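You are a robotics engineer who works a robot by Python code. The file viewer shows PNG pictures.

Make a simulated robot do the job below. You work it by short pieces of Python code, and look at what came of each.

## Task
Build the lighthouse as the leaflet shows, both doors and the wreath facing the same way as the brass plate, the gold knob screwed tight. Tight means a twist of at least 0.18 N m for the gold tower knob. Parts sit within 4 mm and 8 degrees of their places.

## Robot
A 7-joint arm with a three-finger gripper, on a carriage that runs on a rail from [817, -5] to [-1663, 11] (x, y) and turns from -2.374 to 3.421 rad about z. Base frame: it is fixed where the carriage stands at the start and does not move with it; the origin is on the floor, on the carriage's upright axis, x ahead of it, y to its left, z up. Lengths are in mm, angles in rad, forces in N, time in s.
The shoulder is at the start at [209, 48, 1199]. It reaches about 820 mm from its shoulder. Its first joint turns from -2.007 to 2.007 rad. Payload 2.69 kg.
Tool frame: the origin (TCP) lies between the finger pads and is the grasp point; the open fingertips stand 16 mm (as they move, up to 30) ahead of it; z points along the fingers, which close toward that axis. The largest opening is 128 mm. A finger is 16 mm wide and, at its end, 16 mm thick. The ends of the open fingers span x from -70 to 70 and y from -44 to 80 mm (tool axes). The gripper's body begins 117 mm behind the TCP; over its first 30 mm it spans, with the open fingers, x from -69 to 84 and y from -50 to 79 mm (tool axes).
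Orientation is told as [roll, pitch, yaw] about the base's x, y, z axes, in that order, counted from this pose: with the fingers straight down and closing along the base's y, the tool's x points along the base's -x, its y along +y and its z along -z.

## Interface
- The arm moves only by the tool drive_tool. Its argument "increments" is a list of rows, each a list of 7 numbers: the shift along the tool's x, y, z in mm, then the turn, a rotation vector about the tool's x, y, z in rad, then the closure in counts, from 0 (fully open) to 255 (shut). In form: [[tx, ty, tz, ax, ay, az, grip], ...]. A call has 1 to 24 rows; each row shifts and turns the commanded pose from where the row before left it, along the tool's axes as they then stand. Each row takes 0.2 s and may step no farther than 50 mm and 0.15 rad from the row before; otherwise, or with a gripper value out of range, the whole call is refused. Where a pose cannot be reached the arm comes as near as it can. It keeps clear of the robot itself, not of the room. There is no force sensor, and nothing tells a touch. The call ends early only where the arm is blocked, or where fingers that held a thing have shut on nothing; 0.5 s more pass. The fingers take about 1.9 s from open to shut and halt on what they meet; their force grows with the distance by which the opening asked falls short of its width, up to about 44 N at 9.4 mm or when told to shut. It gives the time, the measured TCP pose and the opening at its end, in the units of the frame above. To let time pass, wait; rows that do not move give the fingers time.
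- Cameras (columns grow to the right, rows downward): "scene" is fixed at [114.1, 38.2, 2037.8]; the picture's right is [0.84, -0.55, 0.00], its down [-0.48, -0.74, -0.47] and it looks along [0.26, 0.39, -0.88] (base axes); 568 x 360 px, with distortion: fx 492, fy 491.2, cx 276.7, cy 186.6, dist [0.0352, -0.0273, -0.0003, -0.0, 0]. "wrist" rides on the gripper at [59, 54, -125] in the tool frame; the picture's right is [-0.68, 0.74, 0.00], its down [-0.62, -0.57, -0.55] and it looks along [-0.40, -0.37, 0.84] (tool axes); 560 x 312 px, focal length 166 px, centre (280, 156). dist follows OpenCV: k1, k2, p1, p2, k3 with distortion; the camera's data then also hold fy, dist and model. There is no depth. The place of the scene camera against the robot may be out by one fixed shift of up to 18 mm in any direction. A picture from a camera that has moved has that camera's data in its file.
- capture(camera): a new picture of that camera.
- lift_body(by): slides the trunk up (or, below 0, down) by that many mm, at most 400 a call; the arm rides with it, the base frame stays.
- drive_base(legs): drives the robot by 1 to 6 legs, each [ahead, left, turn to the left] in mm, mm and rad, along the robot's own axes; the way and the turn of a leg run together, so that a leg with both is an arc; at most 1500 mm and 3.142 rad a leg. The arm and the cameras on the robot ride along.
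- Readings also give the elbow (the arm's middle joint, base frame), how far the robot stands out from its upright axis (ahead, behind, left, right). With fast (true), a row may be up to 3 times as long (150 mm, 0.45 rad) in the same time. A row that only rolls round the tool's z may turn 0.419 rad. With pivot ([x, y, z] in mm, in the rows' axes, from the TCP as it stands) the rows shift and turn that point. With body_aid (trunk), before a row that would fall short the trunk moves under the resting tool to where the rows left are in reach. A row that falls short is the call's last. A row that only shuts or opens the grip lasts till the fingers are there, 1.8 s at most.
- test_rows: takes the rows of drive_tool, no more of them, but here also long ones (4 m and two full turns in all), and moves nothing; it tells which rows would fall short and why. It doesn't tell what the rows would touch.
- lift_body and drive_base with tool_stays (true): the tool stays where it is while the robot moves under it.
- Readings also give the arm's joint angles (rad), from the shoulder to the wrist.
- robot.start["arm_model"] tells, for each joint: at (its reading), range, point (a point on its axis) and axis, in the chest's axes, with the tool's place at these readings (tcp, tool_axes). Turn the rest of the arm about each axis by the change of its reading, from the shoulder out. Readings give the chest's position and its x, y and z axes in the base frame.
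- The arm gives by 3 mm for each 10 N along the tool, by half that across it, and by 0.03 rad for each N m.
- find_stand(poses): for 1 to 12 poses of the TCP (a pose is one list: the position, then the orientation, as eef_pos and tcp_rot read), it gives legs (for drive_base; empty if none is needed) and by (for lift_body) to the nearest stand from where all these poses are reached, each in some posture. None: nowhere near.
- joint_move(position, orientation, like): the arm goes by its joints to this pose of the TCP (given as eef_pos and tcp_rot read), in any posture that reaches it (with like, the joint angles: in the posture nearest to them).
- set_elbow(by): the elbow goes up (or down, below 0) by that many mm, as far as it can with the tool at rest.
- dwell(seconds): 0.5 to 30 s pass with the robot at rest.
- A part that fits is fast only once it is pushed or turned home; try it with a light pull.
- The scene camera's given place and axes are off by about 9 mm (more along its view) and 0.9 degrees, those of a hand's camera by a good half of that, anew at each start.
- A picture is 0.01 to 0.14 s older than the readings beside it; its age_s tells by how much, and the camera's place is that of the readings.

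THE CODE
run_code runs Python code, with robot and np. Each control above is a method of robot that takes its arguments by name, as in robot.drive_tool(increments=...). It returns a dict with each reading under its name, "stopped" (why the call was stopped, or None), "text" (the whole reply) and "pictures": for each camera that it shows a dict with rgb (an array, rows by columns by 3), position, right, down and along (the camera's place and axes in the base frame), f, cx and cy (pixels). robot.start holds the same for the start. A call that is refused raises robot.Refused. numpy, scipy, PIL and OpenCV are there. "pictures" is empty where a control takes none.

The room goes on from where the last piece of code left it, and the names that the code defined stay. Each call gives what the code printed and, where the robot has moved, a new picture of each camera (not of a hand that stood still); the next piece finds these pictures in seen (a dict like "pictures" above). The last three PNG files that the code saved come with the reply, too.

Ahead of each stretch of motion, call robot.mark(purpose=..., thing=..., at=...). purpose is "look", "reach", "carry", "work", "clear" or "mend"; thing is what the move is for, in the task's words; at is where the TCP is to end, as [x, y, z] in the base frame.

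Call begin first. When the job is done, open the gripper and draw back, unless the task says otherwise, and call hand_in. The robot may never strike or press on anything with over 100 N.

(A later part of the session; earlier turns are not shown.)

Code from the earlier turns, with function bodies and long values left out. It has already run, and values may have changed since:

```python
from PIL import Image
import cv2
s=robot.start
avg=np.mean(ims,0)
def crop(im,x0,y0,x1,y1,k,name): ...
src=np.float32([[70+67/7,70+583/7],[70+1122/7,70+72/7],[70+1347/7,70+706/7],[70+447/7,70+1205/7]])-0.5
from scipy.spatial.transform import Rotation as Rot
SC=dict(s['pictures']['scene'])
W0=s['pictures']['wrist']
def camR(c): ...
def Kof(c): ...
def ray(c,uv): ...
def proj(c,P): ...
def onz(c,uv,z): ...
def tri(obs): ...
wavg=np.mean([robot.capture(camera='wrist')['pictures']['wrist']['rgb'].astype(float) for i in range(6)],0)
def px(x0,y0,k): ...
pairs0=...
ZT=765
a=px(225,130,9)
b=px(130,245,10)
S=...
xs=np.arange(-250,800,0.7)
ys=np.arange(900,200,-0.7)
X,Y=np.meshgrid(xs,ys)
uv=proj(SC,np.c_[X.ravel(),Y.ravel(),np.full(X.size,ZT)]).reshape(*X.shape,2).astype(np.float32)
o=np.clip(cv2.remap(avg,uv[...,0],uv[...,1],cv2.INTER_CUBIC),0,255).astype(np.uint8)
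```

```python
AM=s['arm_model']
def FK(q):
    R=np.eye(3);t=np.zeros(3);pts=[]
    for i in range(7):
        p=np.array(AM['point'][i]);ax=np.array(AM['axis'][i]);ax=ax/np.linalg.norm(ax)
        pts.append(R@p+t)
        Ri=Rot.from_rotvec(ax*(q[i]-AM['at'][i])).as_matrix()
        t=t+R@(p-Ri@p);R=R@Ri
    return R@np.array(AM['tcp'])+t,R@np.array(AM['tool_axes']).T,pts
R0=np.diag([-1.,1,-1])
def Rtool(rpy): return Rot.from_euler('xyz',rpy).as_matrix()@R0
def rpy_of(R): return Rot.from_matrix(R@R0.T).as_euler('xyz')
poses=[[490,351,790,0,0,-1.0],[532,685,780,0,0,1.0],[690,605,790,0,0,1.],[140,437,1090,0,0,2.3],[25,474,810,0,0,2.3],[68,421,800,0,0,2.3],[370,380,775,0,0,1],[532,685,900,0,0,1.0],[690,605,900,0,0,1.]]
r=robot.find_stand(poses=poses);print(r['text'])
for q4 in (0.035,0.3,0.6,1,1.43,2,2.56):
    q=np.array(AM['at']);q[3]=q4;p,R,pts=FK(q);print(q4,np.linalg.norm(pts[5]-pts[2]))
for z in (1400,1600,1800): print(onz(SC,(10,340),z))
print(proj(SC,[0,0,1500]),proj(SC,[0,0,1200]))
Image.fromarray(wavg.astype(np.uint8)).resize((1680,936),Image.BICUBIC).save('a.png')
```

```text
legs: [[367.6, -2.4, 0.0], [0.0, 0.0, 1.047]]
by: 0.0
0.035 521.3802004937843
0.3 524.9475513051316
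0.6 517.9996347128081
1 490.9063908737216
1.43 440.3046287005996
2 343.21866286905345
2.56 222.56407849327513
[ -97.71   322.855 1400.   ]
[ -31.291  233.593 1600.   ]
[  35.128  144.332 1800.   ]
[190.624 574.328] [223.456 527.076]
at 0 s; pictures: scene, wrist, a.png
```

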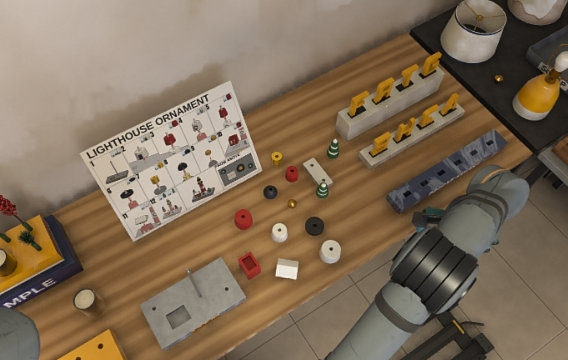

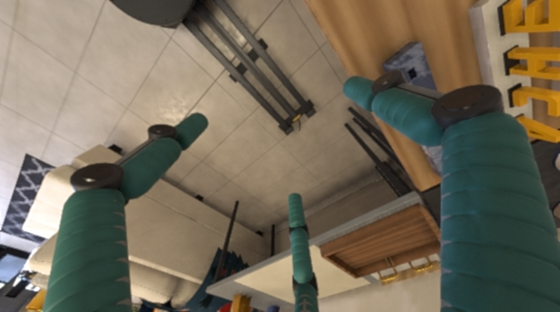

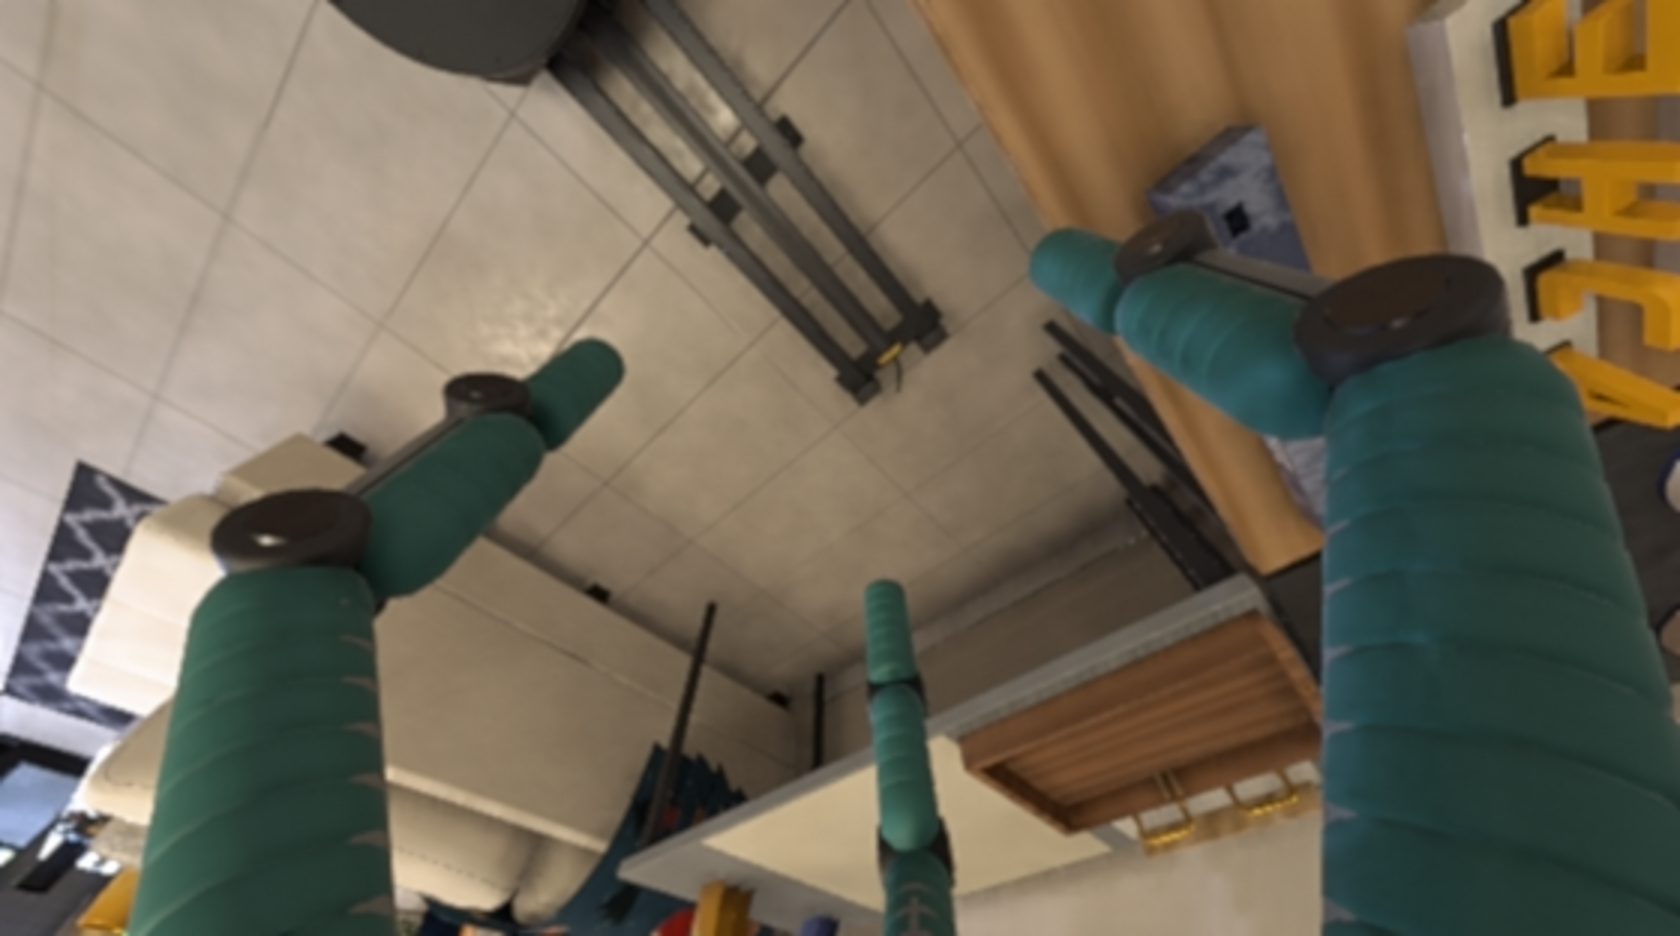

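```python
Rt=Rtool(s['tcp_rot']);pt=np.array(s['eef_pos'])
WT=dict(W0);WT['position']=Rt.T@(W0['position']-pt)
for k in ('right','down','along'): WT[k]=Rt.T@W0[k]
print({k:WT[k] for k in ('position','right','down','along')})
for p in ((593,370),(1070,265),(884,597)):
    for z in (8,): 
        P=onz(WT,np.array(p)/3-.5,z);print(P,np.hypot(*P[:2]),np.degrees(np.arctan2(P[1],P[0])))
# knuckles: intersect with finger's radial plane
def onplane(c,uv,n,p0=np.zeros(3)):
    d=ray(c,uv);return c['position']+d*((p0-c['position'])@n)/(d@n)
for p in ((1070,265),(1135,300),(1290,385),(1160,248),(1400,297),(1500,900)):
    print(p,onplane(WT,np.array(p)/3-.5,np.array([1.,0,0])),onplane(WT,np.array(p)/3-.5,np.array([1.,0,0]),np.array([12,0,0])))
from scipy.optimize import least_squares
lo=np.array(AM['range'])[:,0];hi=np.array(AM['range'])[:,1]
def IK(P,R,chest,hd,q0):
    Rc=Rot.from_euler('z',hd).as_matrix();p=Rc.T@(np.array(P)-chest);Rr=Rc.T@R
    def f(q):
        a,b,_=FK(q);return np.r_[a-p,200*Rot.from_matrix(b@Rr.T).as_rotvec(),0.5*(q-q0)[:6]]
    r=least_squares(f,np.clip(q0,lo+1e-3,hi-1e-3),bounds=(lo,hi));return r.x,np.linalg.norm(r.fun[:6])
for cx_,hd,cz in ((368,1.047,1218),(340,1.4,1218),(340,1.4,1150)):
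    print(cx_,hd,cz)
    for P in poses:
        q,e=IK(P[:3],Rtool([0,0,1.0]),np.array([cx_,0,cz]),hd,np.array(AM['at']));print(P[:3],q,round(e,1))
```

```text
{'position': array([  59.446,   54.235, -124.954]), 'right': array([-0.678,  0.735, -0.002]), 'down': array([-0.615, -0.568, -0.547]), 'along': array([-0.403, -0.369,  0.837])}
[ 67.39  -33.078   8.   ] 75.07011797835611 -26.14404082496154
[ 1.568 79.254  8.   ] 79.26927480747946 88.86661873604284
[-58.303 -31.926   8.   ] 66.47205153023403 -151.29587462669176
(1070, 265) [-0.    79.932 11.602] [ 12.     74.744 -15.964]
(1135, 300) [  0.     79.84  -22.509] [ 12.     74.671 -43.189]
(1290, 385) [ -0.     79.561 -64.187] [ 12.     74.448 -76.454]
(1160, 248) [  0.     91.345 -11.031] [ 12.     83.854 -34.028]
(1400, 297) [ -0.     94.884 -60.803] [ 12.     86.679 -73.753]
(1500, 900) [   0.      57.809 -113.129] [  12.      57.088 -115.516]
368 1.047 1218
[490, 351, 790] [-0.942  1.205  1.167  2.372  0.116 -0.459 -0.099] 0.0
[532, 685, 780] [-0.332  0.022  1.584  0.666 -0.28   1.042  0.077] 0.0
[690, 605, 790] [-0.142  0.139  1.436  0.985 -0.22   0.839 -0.169] 0.0
[140, 437, 1090] [-0.814 -0.447  0.273  1.957 -0.287  1.066  1.021] 0.0
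[25, 474, 810] [-0.888 -0.491  1.228  1.439 -0.14   0.549  1.287] 0.0
[68, 421, 800] [-0.76  -0.699  1.165  1.749 -0.066  0.263  1.44 ] 0.0
[370, 380, 775] [ 0.015 -1.05   1.223  2.327  0.12  -0.472  1.202] 0.0
[532, 685, 900] [-0.343  0.036  1.204  0.992 -0.3    1.107  0.054] 0.0
[690, 605, 900] [-0.159  0.162  1.122  1.188 -0.258  0.971 -0.213] 0.0
340 1.4 1218
[490, 351, 790] [-0.624  1.399  1.144  2.226  0.066 -0.264 -0.308] 0.0
[532, 685, 780] [ 0.053  0.078  1.629  0.558 -0.303  1.118 -0.034] 0.0
[690, 605, 790] [ 0.239  0.195  1.529  0.751 -0.269  1.007 -0.302] 0.0
[140, 437, 1090] [-0.575 -0.161  0.151  2.137 -0.266  0.998  0.871] 0.0
[25, 474, 810] [-0.613 -0.315  1.148  1.708 -0.083  0.33   1.245] 0.0
[68, 421, 800] [-0.598 -0.354  1.114  2.027 -0.337  0.     1.689] 0.0
[370, 380, 775] [-0.842  1.206  1.215  2.296  0.108 -0.427  0.143] 0.0
[532, 685, 900] [-0.009  0.159  1.234  0.923 -0.315  1.155 -0.065] 0.0
[690, 605, 900] [ 0.184  0.266  1.204  0.992 -0.3    1.107 -0.35 ] 0.0
340 1.4 1150
[490, 351, 790] [-0.574  1.343  0.881  2.386  0.036 -0.144 -0.332] 0.0
[532, 685, 780] [ 0.002  0.145  1.374  0.841 -0.293  1.085 -0.039] 0.0
[690, 605, 790] [ 0.193  0.255  1.312  0.939 -0.279  1.04  -0.326] 0.0
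[140, 437, 1090] [-0.585 -0.147  0.052  1.948 -0.38   1.348  0.752] 0.0
[25, 474, 810] [-0.621 -0.304  0.939  1.804 -0.117  0.461  1.208] 0.0
[68, 421, 800] [-0.548 -0.428  0.88   2.12  -0.041  0.163  1.335] 0.0
[370, 380, 775] [-0.812  1.17   0.948  2.462  0.078 -0.31   0.121] 0.0
[532, 685, 900] [-0.005  0.154  1.094  0.931 -0.369  1.317 -0.118] 0.0
[690, 605, 900] [ 0.191  0.258  1.062  1.001 -0.353  1.27  -0.401] 0.0
at 0 s; pictures: none, as the robot has not moved
```

```python
for cx_,hd,cz in ((368,1.047,1100),(368,1.047,1050),(368,1.047,1010)):
    print(cx_,hd,cz)
    for P in poses+[[490,351,1060],[532,660,1000],[400,470,1080]]:
        q,e=IK(P[:3],Rtool([0,0,1.0]),np.array([cx_,0,cz]),hd,np.array([-0.6,0.8,0.67,1.43,-0.33,1.2,0]));print(P[:3],q,round(e,1))
```

```text
368 1.047 1100
[490, 351, 790] [-1.245  1.545  0.691  2.358 -0.027  0.107 -0.279] 0.0
[532, 685, 780] [-0.601  0.375  1.25   0.894 -0.32   1.169 -0.046] 0.0
[690, 605, 790] [-0.461  0.556  1.169  1.037 -0.296  1.096 -0.344] 0.0
[140, 437, 1090] [-1.353  0.358  0.15   1.607 -0.499  1.657  0.543] 0.0
[25, 474, 810] [-1.443  0.27   0.878  1.626 -0.192  0.741  1.028] 0.0
[68, 421, 800] [-1.524  0.392  0.769  1.981 -0.115  0.453  1.064] 0.0
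[370, 380, 775] [-1.462  1.335  0.741  2.4   -0.33   0.     0.504] 0.0
[532, 685, 900] [-0.566  0.329  1.027  0.857 -0.434  1.493 -0.15 ] 0.0
[690, 605, 900] [-0.422  0.506  0.955  1.01  -0.395  1.391 -0.432] 0.0
[490, 351, 1060] [-0.9    1.15  -0.179  2.108 -0.412  1.437 -0.616] 0.0
[532, 660, 1000] [-0.54   0.311  0.832  0.835 -0.552  1.778 -0.275] 0.0
[400, 470, 1080] [-1.004  0.741  0.066  1.757 -0.464  1.571 -0.154] 0.0
368 1.047 1050
[490, 351, 790] [-1.153  1.449  0.48   2.426 -0.069  0.272 -0.317] 0.0
[532, 685, 780] [-0.601  0.374  1.142  0.914 -0.356  1.279 -0.083] 0.0
[690, 605, 790] [-0.454  0.547  1.061  1.048 -0.334  1.213 -0.38 ] 0.0
[140, 437, 1090] [-1.322  0.312  0.157  1.385 -0.637  1.952  0.42 ] 0.0
[25, 474, 810] [-1.434  0.257  0.76   1.617 -0.234  0.891  0.989] 0.0
[68, 421, 800] [-1.504  0.364  0.623  1.983 -0.159  0.62   1.028] 0.0
[370, 380, 775] [-1.379  1.238  0.526  2.473 -0.042  0.165  0.147] 0.0
[532, 685, 900] [-0.511  0.258  0.982  0.74  -0.519  1.704 -0.219] 0.0
[690, 605, 900] [-0.373  0.442  0.89   0.929 -0.466  1.576 -0.489] 0.0
[490, 351, 1060] [-0.871  1.113 -0.211  1.923 -0.525  1.717 -0.719] 0.0
[532, 660, 1000] [-0.409  0.137  0.87   0.541 -0.745  2.148 -0.425] 0.0
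[400, 470, 1080] [-0.962  0.683  0.052  1.562 -0.586  1.851 -0.259] 0.0
368 1.047 1010
[490, 351, 790] [-1.071  1.358  0.306  2.454 -0.112  0.442 -0.352] 0.0
[532, 685, 780] [-0.586  0.355  1.07   0.894 -0.396  1.392 -0.118] 0.0
[690, 605, 790] [-0.435  0.523  0.987  1.03  -0.373  1.326 -0.413] 0.0
[140, 437, 1090] [-1.282  0.252  0.194  1.157 -0.805  2.245  0.272] 0.0
[25, 474, 810] [-1.424  0.244  0.679  1.583 -0.275  1.028  0.952] 0.0
[68, 421, 800] [-1.489  0.342  0.519  1.958 -0.201  0.772  0.993] 0.0
[370, 380, 775] [-1.291  1.127  0.344  2.51  -0.084  0.333  0.127] 0.0
[532, 685, 900] [-0.427  0.148  0.99   0.552 -0.637  1.952 -0.31 ] 0.0
[690, 605, 900] [-0.312  0.363  0.86   0.82  -0.544  1.759 -0.548] 0.0
[490, 351, 1060] [-0.844  1.076 -0.211  1.753 -0.637  1.952 -0.822] 0.0
[532, 660, 1000] [-0.308  0.001  0.915  0.272 -0.973  2.485 -0.62 ] 8.4
[400, 470, 1080] [-0.915  0.614  0.064  1.374 -0.721  2.106 -0.373] 0.0
at 0 s; pictures: none, as the robot has not moved
```

```python
V=[]   # logged views
def snap(tag,n=4):
    rs=[robot.capture(camera='wrist') for i in range(n)]
    w=dict(rs[-1]['pictures']['wrist']);w['rgb']=np.mean([r['pictures']['wrist']['rgb'].astype(np.float32) for r in rs],0)
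    sc=np.mean([robot.capture(camera='scene')['pictures']['scene']['rgb'].astype(np.float32) for i in range(2)],0)
    r=rs[-1] if 'eef_pos' in rs[-1] else LAST
    v=dict(tag=tag,w=w,sc=sc,p=np.array(r['eef_pos']),rpy=np.array(r['tcp_rot']),q=np.array(r['joint angles']),g=r['grip_width'],r={k:x for k,x in r.items() if k not in('pictures','text')})
    v['R']=Rtool(v['rpy']);V.append(v)
    print('view',len(V)-1,tag,v['p'],v['rpy'],'grip',v['g'],'q',v['q'],'t',r['clock'])
    return v
LAST=s
v=snap('start')
robot.mark(purpose='reach',thing='white tower section with the door',at=[554,611,1055])
LAST=robot.drive_base(legs=[[367.6,-2.4,0.0],[0,0,1.047]]);print(LAST['text'])
v=snap('stand')
crop(v['w']['rgb'],0,0,560,312,3,'a.png');crop(v['sc'],0,0,568,360,3,'b.png')
```

```text
view 0 start [ 622.4  144.1 1054.8] [-0.001  0.     0.001] grip 128.0 q [-0.314  0.086  0.667  1.435 -0.337  1.222 -0.11 ] t 0.0
clock: 5.0
eef_pos: [540.2, 608.5, 1053.5]
tcp_rot: [-0.001, 0.0, 1.043]
grip_width: 128.0
joint angles: [-0.314, 0.086, 0.667, 1.435, -0.337, 1.222, -0.108]
elbow: [475.2, 397.5, 1420.1]
trunk travel left (down, up): [-836.0, 154.0]
robot x, y, heading: [349.3, -5.8, 1.041]
stands out: [703.0, 1215.0, 1986.0, 648.0]
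chest position: [349.1, -2.4, 1218.1]
chest axes: [[0.505, 0.8631, -0.0001], [-0.8631, 0.505, 0.0001], [0.0002, 0.0, 1.0]]
view 1 stand [ 540.2  608.5 1053.5] [-0.001  0.     1.043] grip 128.0 q [-0.314  0.086  0.667  1.435 -0.337  1.222 -0.108] t 5.0
at 5 s; pictures: scene, wrist, a.png, b.png
```

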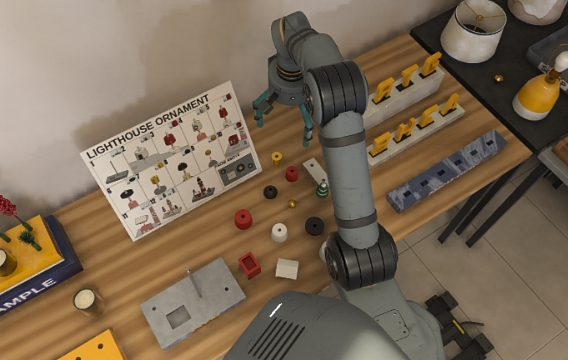

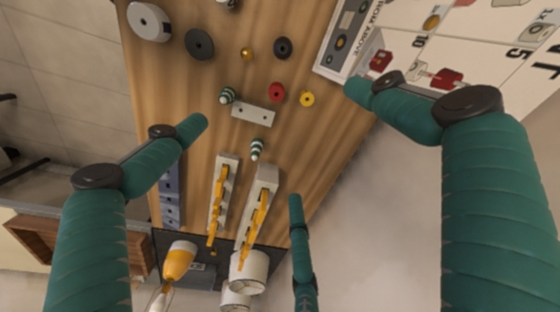

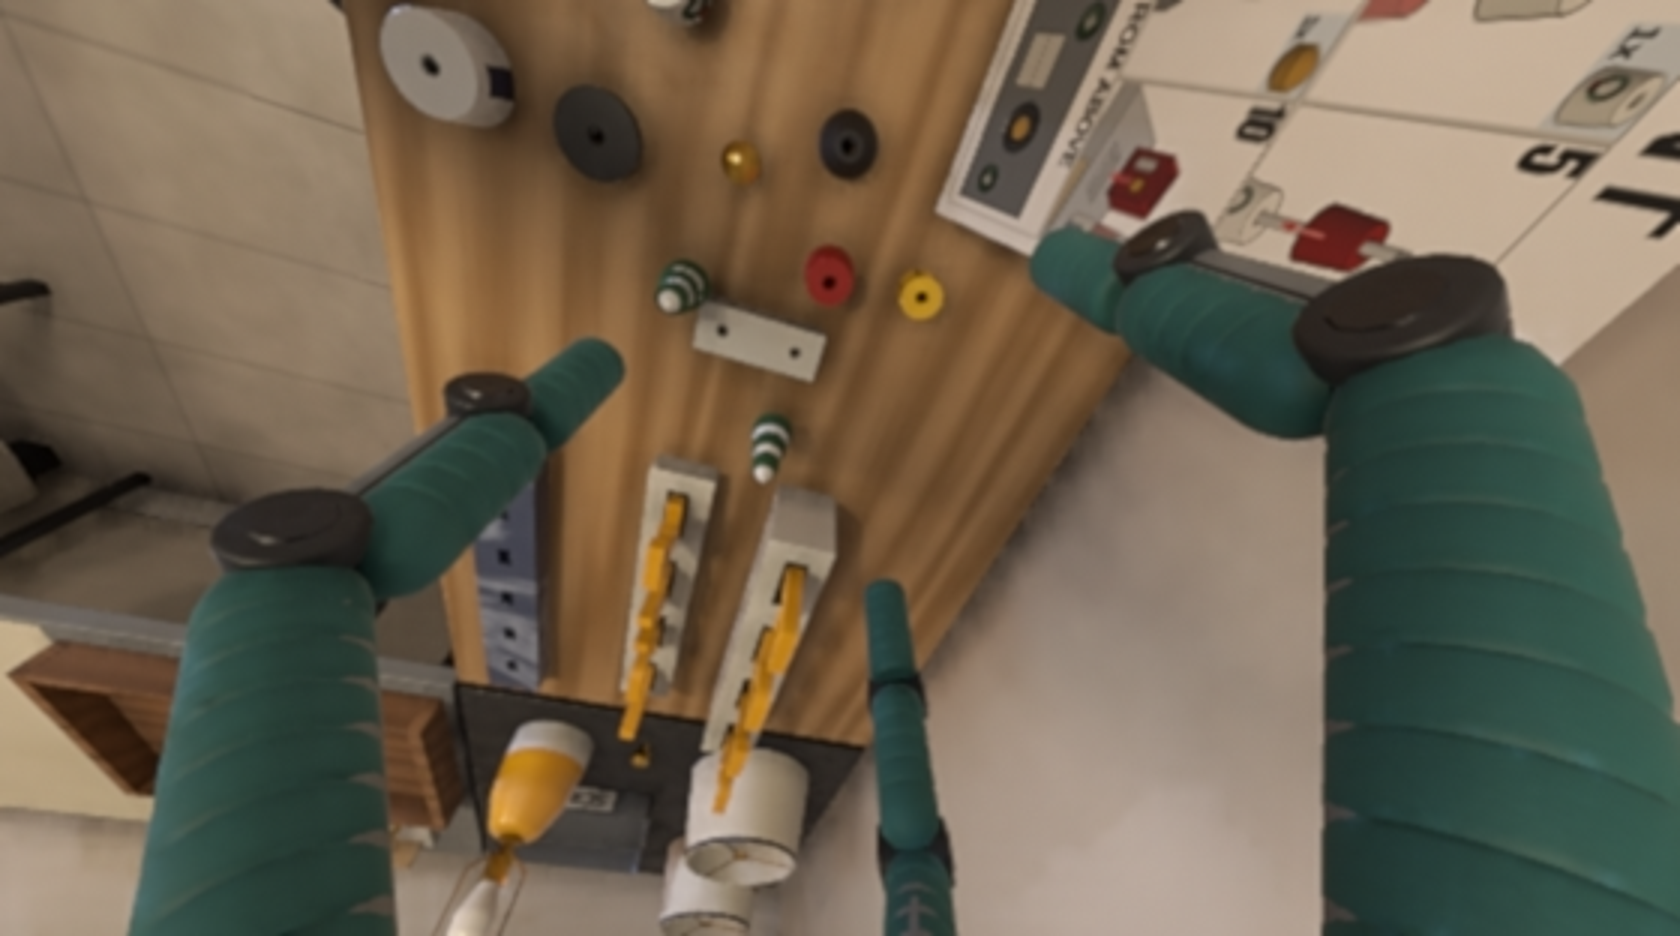

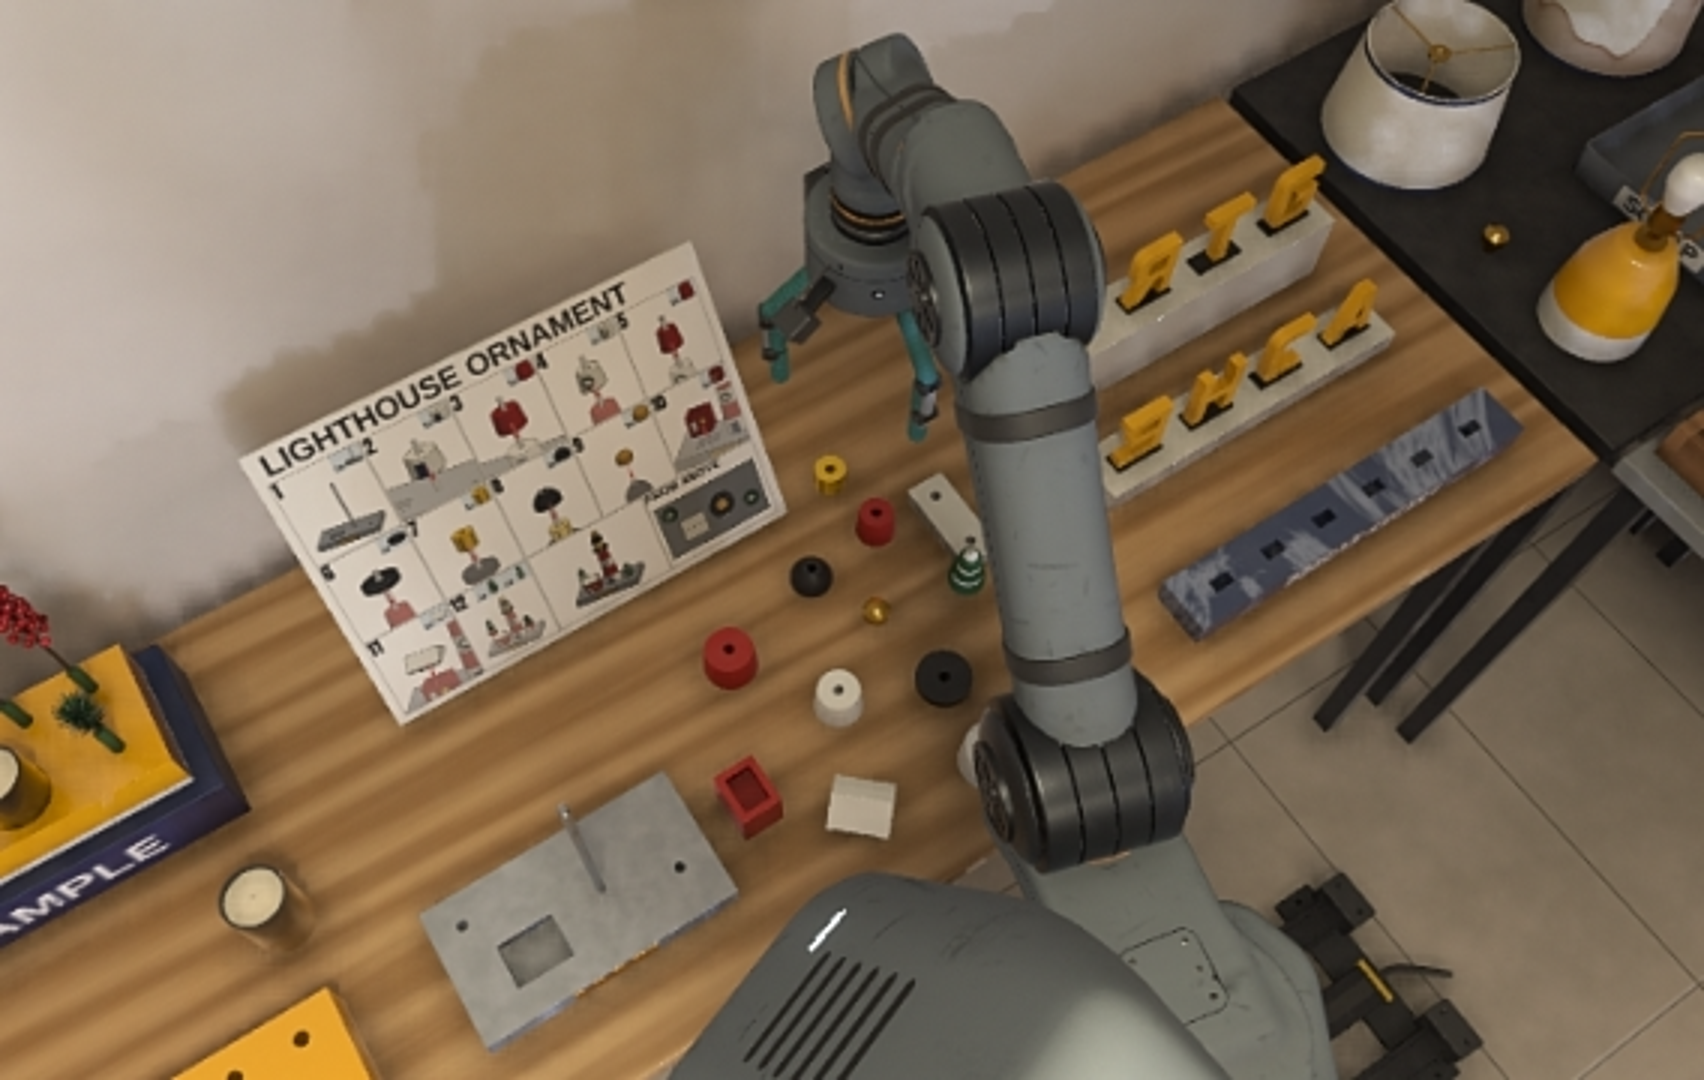

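```python
from scipy import ndimage as ndi
def lin(im): return (np.asarray(im)/255.)**2.2
def blob(im,uv,r=4,it=3,sign=1):
    g=np.asarray(im,float).mean(2)*sign;u,v=uv
    for _ in range(it):
        xs=np.arange(-r,r+.01,.25);X,Y=np.meshgrid(xs,xs);D=np.hypot(X,Y)
        a=ndi.map_coordinates(g,[Y+v,X+u],order=3,mode='nearest')
        bg=np.median(a[(D>r-.8)&(D<=r)]);w=np.clip(bg-a,0,None)*(D<=r);w=np.clip(w/w.max(),0.25,0.75)-0.25
        u+= (w*X).sum()/w.sum();v+=(w*Y).sum()/w.sum()
    return np.array([u,v])
OBS={}  # (view,name)->uv ; view 'S' scene
for k in ('W1','R1','W2','R2','disc','lant','dome','blk1','blk2','hL','hR'):
    OBS['S',k]=blob(avg,S[k][0],3.2 if k not in('hL','hR') else 4)
for k in ('b1','b2','b3','b4','p1','p2','p3','p4','h1','h2','h3','h4','r1','r2','r3','r4','ridge1','ridge2'): OBS['S',k]=S[k][0]
w3=px(0,0,3)
for k,p,r in (('W1',(430,66),6),('disc',(597,136),5),('dome',(847,145),4),('R2',(829,282),4),('lant',(921,297),4),('blk2',(722,330),4),('blk1',(795,352),4)):
    OBS[1,k]=blob(V[1]['w']['rgb'],w3(*p),r);print(k,OBS[1,k],tri([(SC,OBS['S',k]),(V[1]['w'],OBS[1,k])]))
print('leaf',tri([(SC,src[2]),(V[1]['w'],w3(935,210))]))
print('tA',tri([(SC,S['treeA_tip'][0]),(V[1]['w'],w3(762,480))]))
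print('tB',tri([(SC,S['treeB_tip'][0]),(V[1]['w'],w3(667,302))]))
print('knob',tri([(SC,S['knob'][0]),(V[1]['w'],w3(741,162))]))
crop(V[1]['w']['rgb'],115,0,325,170,8,'a.png')
crop(V[1]['sc'],235,0,375,160,8,'b.png')
```

```text
W1 [143.036  21.491] (array([492.811, 349.775, 812.086]), [array([ 1.22, -0.52]), array([ 0.55, -2.14])])
disc [198.437  45.285] (array([501.924, 434.762, 793.529]), [array([ 1.31, -0.51]), array([ 0.78, -2.01])])
dome [282.025  48.258] (array([459.299, 590.901, 801.322]), [array([ 1.57, -0.03]), array([ 1.79, -1.85])])
R2 [275.912  93.801] (array([538.549, 601.052, 818.052]), [array([ 1.33, -0.5 ]), array([ 1.04, -1.78])])
lant [306.708  98.699] (array([530.391, 668.05 , 811.893]), [array([ 1.43, -0.23]), array([ 1.44, -1.54])])
blk2 [240.259 109.617] (array([599.82 , 532.848, 802.754]), [array([ 0.87, -0.65]), array([ 0.34, -1.35])])
blk1 [264.468 117.121] (array([598.377, 589.698, 810.328]), [array([ 0.76, -0.57]), array([ 0.34, -1.18])])
leaf (array([477.011, 661.911, 784.654]), [array([1.73, 0.17]), array([ 2.14, -1.56])])
tA (array([668.839, 589.058, 888.534]), [array([-0.04,  0.08]), array([0.02, 0.12])])
tB (array([572.755, 504.086, 857.603]), [array([ 0.55, -0.38]), array([ 0.24, -0.96])])
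knob (array([488.553, 525.226, 789.148]), [array([ 1.36, -0.33]), array([ 1.11, -1.82])])
at 5 s; pictures: a.png, b.png
```

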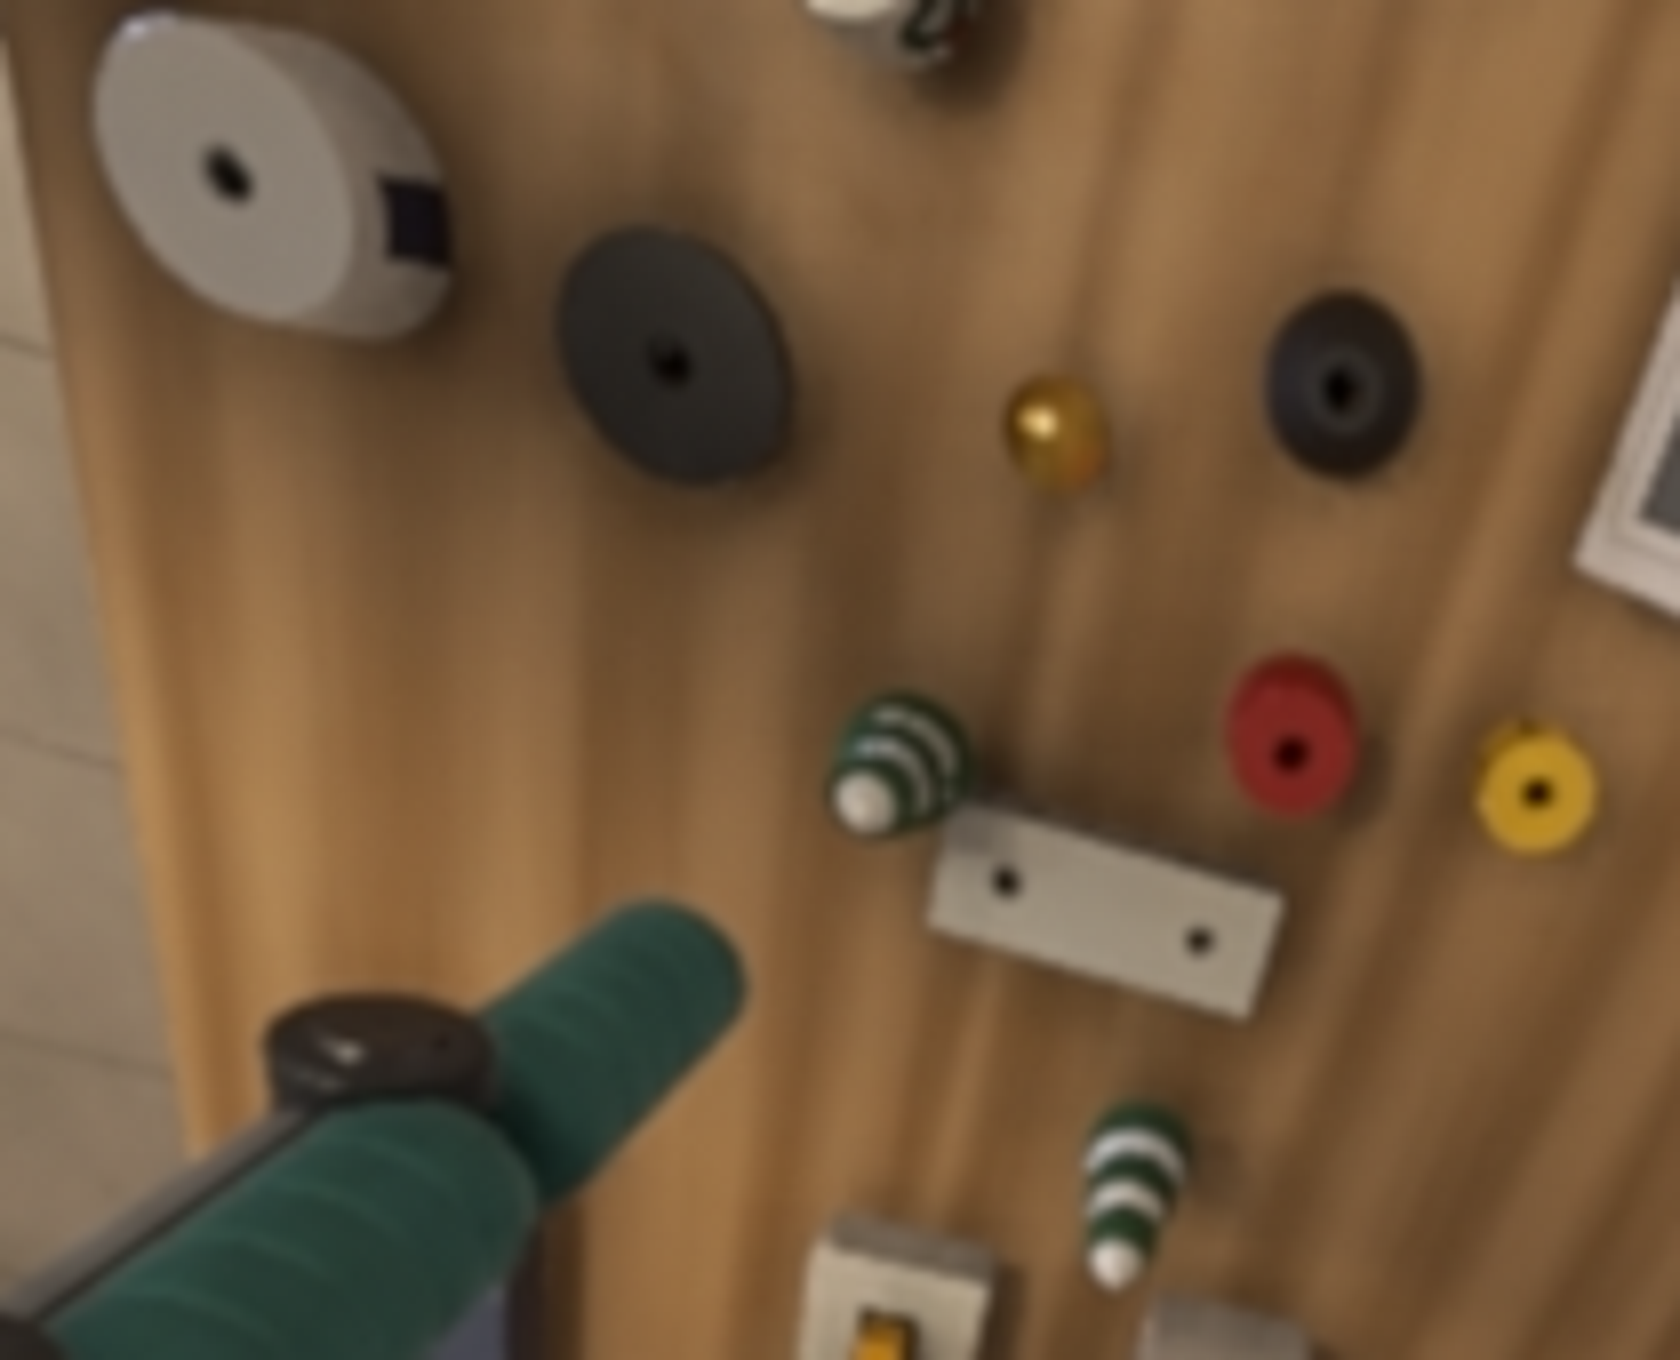

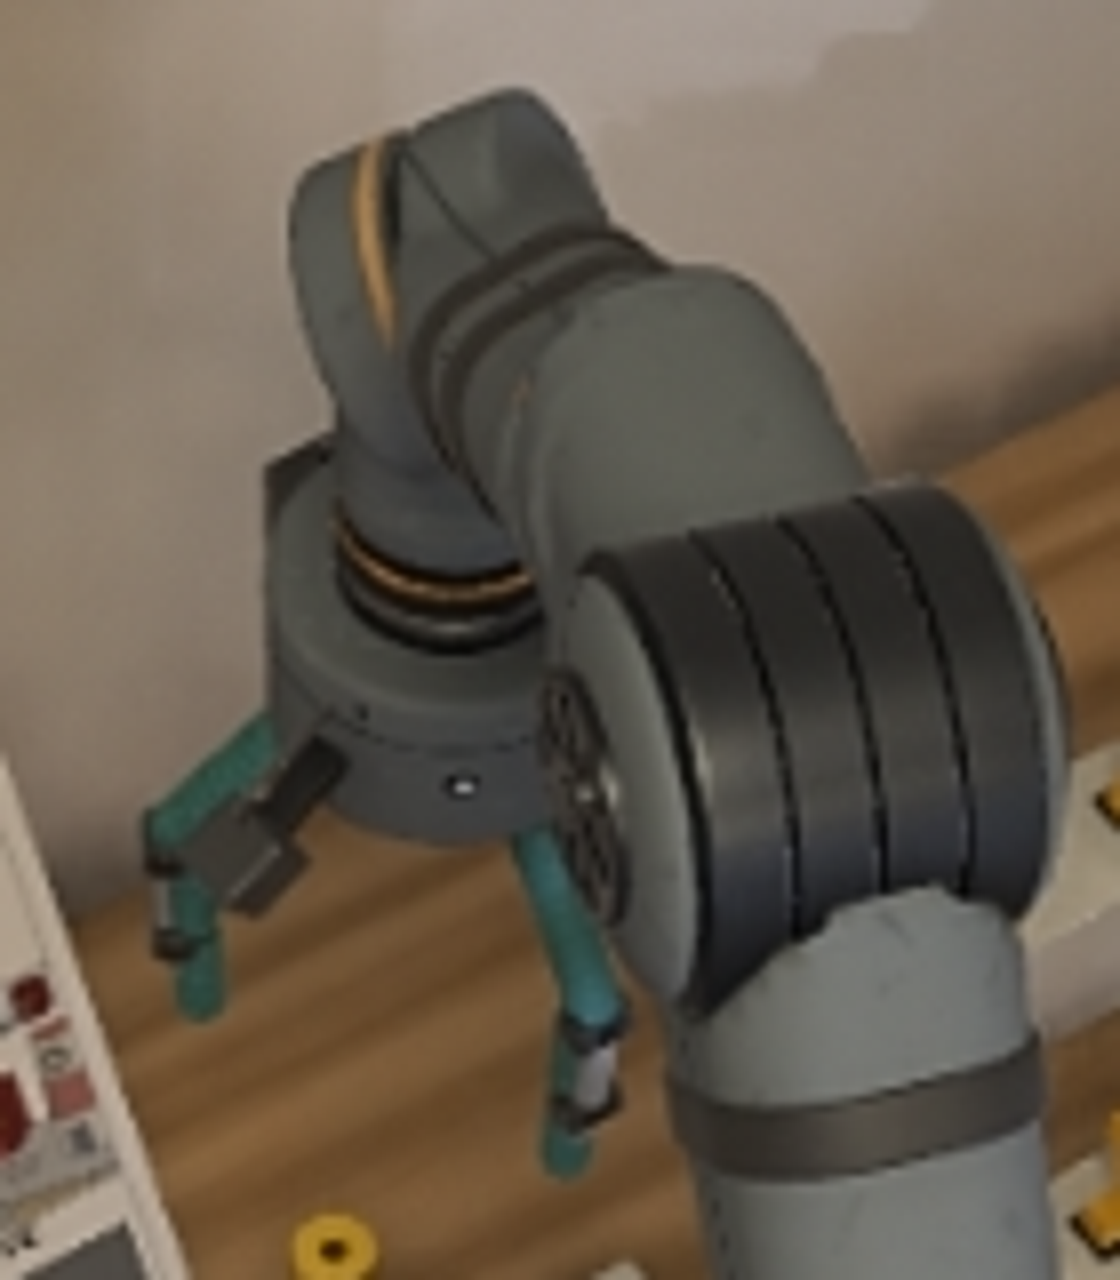

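```python
from scipy.spatial.transform import Slerp
CMD=dict(p=V[1]['p'].copy(),rpy=V[1]['rpy'].copy(),g=0)   # dead-reckoned commanded pose
def sample(way,step=42,astep=0.135,blend=60,ease=True):
    # way: list of 6-vectors (xyz,rpy unwrapped); rounded corners, eased ends
    way=[np.array(w,float) for w in way];pts=[way[0]]
    for i in range(1,len(way)):
        if i<len(way)-1:
            bl=blend[i-1] if np.ndim(blend) else blend
            l0=np.linalg.norm((way[i]-way[i-1])[:3])+1e-9;l1=np.linalg.norm((way[i+1]-way[i])[:3])+1e-9
            A=way[i]+(way[i-1]-way[i])*min(bl/l0,.5);B=way[i]+(way[i+1]-way[i])*min(bl/l1,.5)
            pts+=list(np.linspace(pts[-1],A,40)[1:])
            pts+=[(1-t)**2*A+2*t*(1-t)*way[i]+t*t*B for t in np.linspace(0,1,30)[1:]]
        else: pts+=list(np.linspace(pts[-1],way[i],40)[1:])
    pts=np.array(pts);d=np.diff(pts,axis=0)
    c=np.r_[0,np.cumsum(np.maximum(np.linalg.norm(d[:,:3],axis=1)/step,np.linalg.norm(d[:,3:],axis=1)/astep)+1e-9)]
    n=1
    while True:
        w=np.minimum(1,np.minimum(np.arange(1,n+1),np.arange(n,0,-1))/(2.5 if ease else 1))
        if w.sum()>=c[-1]: break
        n+=1
    u=np.cumsum(w)/w.sum()*c[-1]
    return np.array([np.interp(u,c,pts[:,j]) for j in range(6)]).T
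def torows(start,ps,gs):
    rows=[];p=np.array(start[:3]);R=Rtool(start[3:])
    for x,g in zip(ps,gs):
        Rn=Rtool(x[3:]);rows.append([*map(float,R.T@(x[:3]-p)),*map(float,Rot.from_matrix(R.T@Rn).as_rotvec()),int(round(g))]);p=x[:3];R=Rn
    return rows
def cur(): return np.r_[CMD['p'],CMD['rpy']]
def run(ps,gs=None,test=False):
    global LAST
    ps=np.array(ps,float)
    if gs is None: gs=CMD['g']
    if np.ndim(gs)==0: gs=[gs]*len(ps)
    rows=torows(cur(),ps,gs)
    if test: print(len(rows),robot.test_rows(increments=rows[:24])['text']);return
    for i in range(0,len(rows),24):
        LAST=robot.drive_tool(increments=rows[i:i+24])
        j=min(i+24,len(rows))-1;CMD['p']=ps[j,:3].copy();CMD['rpy']=ps[j,3:].copy();CMD['g']=gs[j]
        if LAST['stopped']: print('STOPPED',LAST['text']);return False
    return True
def look(tag,k=3,scene=False):
    v=snap(tag);v['cmd']=cur();print('   read-cmd',v['p']-CMD['p'],(v['rpy']-CMD['rpy']+np.pi)%(2*np.pi)-np.pi,'chest',v['r']['chest position'])
    crop(v['w']['rgb'],0,0,560,312,k,'a.png')
    if scene: crop(v['sc'],0,0,568,360,3,'b.png')
    return v
V[1]['cmd']=cur()
ps=sample([cur(),[491,352,1053.5,0,0,-0.82]])
run(ps,test=True)
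```

```text
16 every row is in reach
at 5 s; pictures: scene, wrist
```

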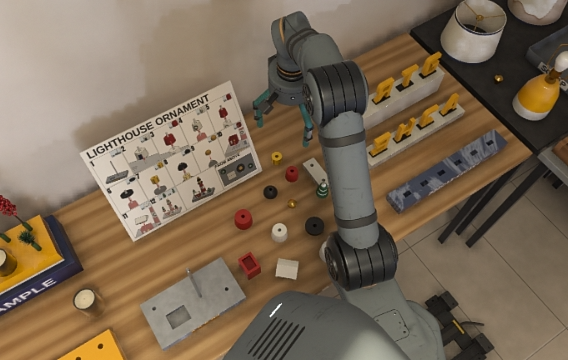

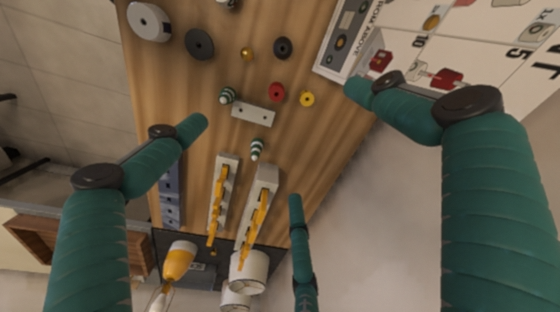

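```python
robot.mark(purpose='reach',thing='white tower section with the door',at=[491,352,815])
run(sample([cur(),[495,420,1053.5,0,0,-0.82]]))
v=look('overW1 high');print(LAST['text'])
crop(v['w']['rgb'],0,0,560,312,3,'c.png')
LAST=robot.lift_body(by=-140);print(LAST['text']);CMD['p'][2]-=140
v=look('overW1 mid',scene=True)
```

```text
view 2 overW1 high [ 495.9  418.9 1056. ] [ 0.     0.004 -0.823] grip 128.0 q [-0.628  0.651  0.152  2.327 -0.195  0.77   1.639] t 8.7
   read-cmd [ 0.9 -1.1  2.5] [ 0.     0.004 -0.003] chest [348.9, -2.7, 1218.1]
clock: 8.7
eef_pos: [495.9, 418.9, 1056.0]
tcp_rot: [0.0, 0.004, -0.823]
grip_width: 128.0
joint angles: [-0.628, 0.651, 0.152, 2.327, -0.195, 0.77, 1.639]
elbow: [405.8, 270.7, 1497.1]
joints allow a turn about the tool's z of: [1.396, -5.061]
trunk travel left (down, up): [-836.0, 154.0]
robot x, y, heading: [349.3, -5.8, 1.041]
stands out: [530.0, 1215.0, 1987.0, 648.0]
chest position: [348.9, -2.7, 1218.1]
chest axes: [[0.5047, 0.8633, 0.0002], [-0.8633, 0.5047, 0.0001], [0.0, -0.0002, 1.0]]
clock: 10.9
eef_pos: [494.1, 420.7, 916.8]
tcp_rot: [0.001, 0.002, -0.824]
grip_width: 128.0
joint angles: [-0.644, 0.674, 0.157, 2.318, -0.197, 0.775, 1.628]
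elbow: [404.8, 274.4, 1357.4]
trunk travel left (down, up): [-696.0, 294.0]
robot x, y, heading: [349.3, -5.8, 1.041]
stands out: [531.0, 1215.0, 1987.0, 648.0]
chest position: [350.9, -1.8, 1078.9]
chest axes: [[0.5047, 0.8633, 0.0], [-0.8633, 0.5047, 0.0001], [0.0001, 0.0, 1.0]]
view 3 overW1 mid [494.1 420.7 916.8] [ 0.001  0.002 -0.824] grip 128.0 q [-0.644  0.674  0.157  2.318 -0.197  0.775  1.628] t 10.9
   read-cmd [-0.9  0.7  3.3] [ 0.001  0.002 -0.004] chest [350.9, -1.8, 1078.9]
at 11 s; pictures: scene, wrist, c.png, a.png, b.png
```

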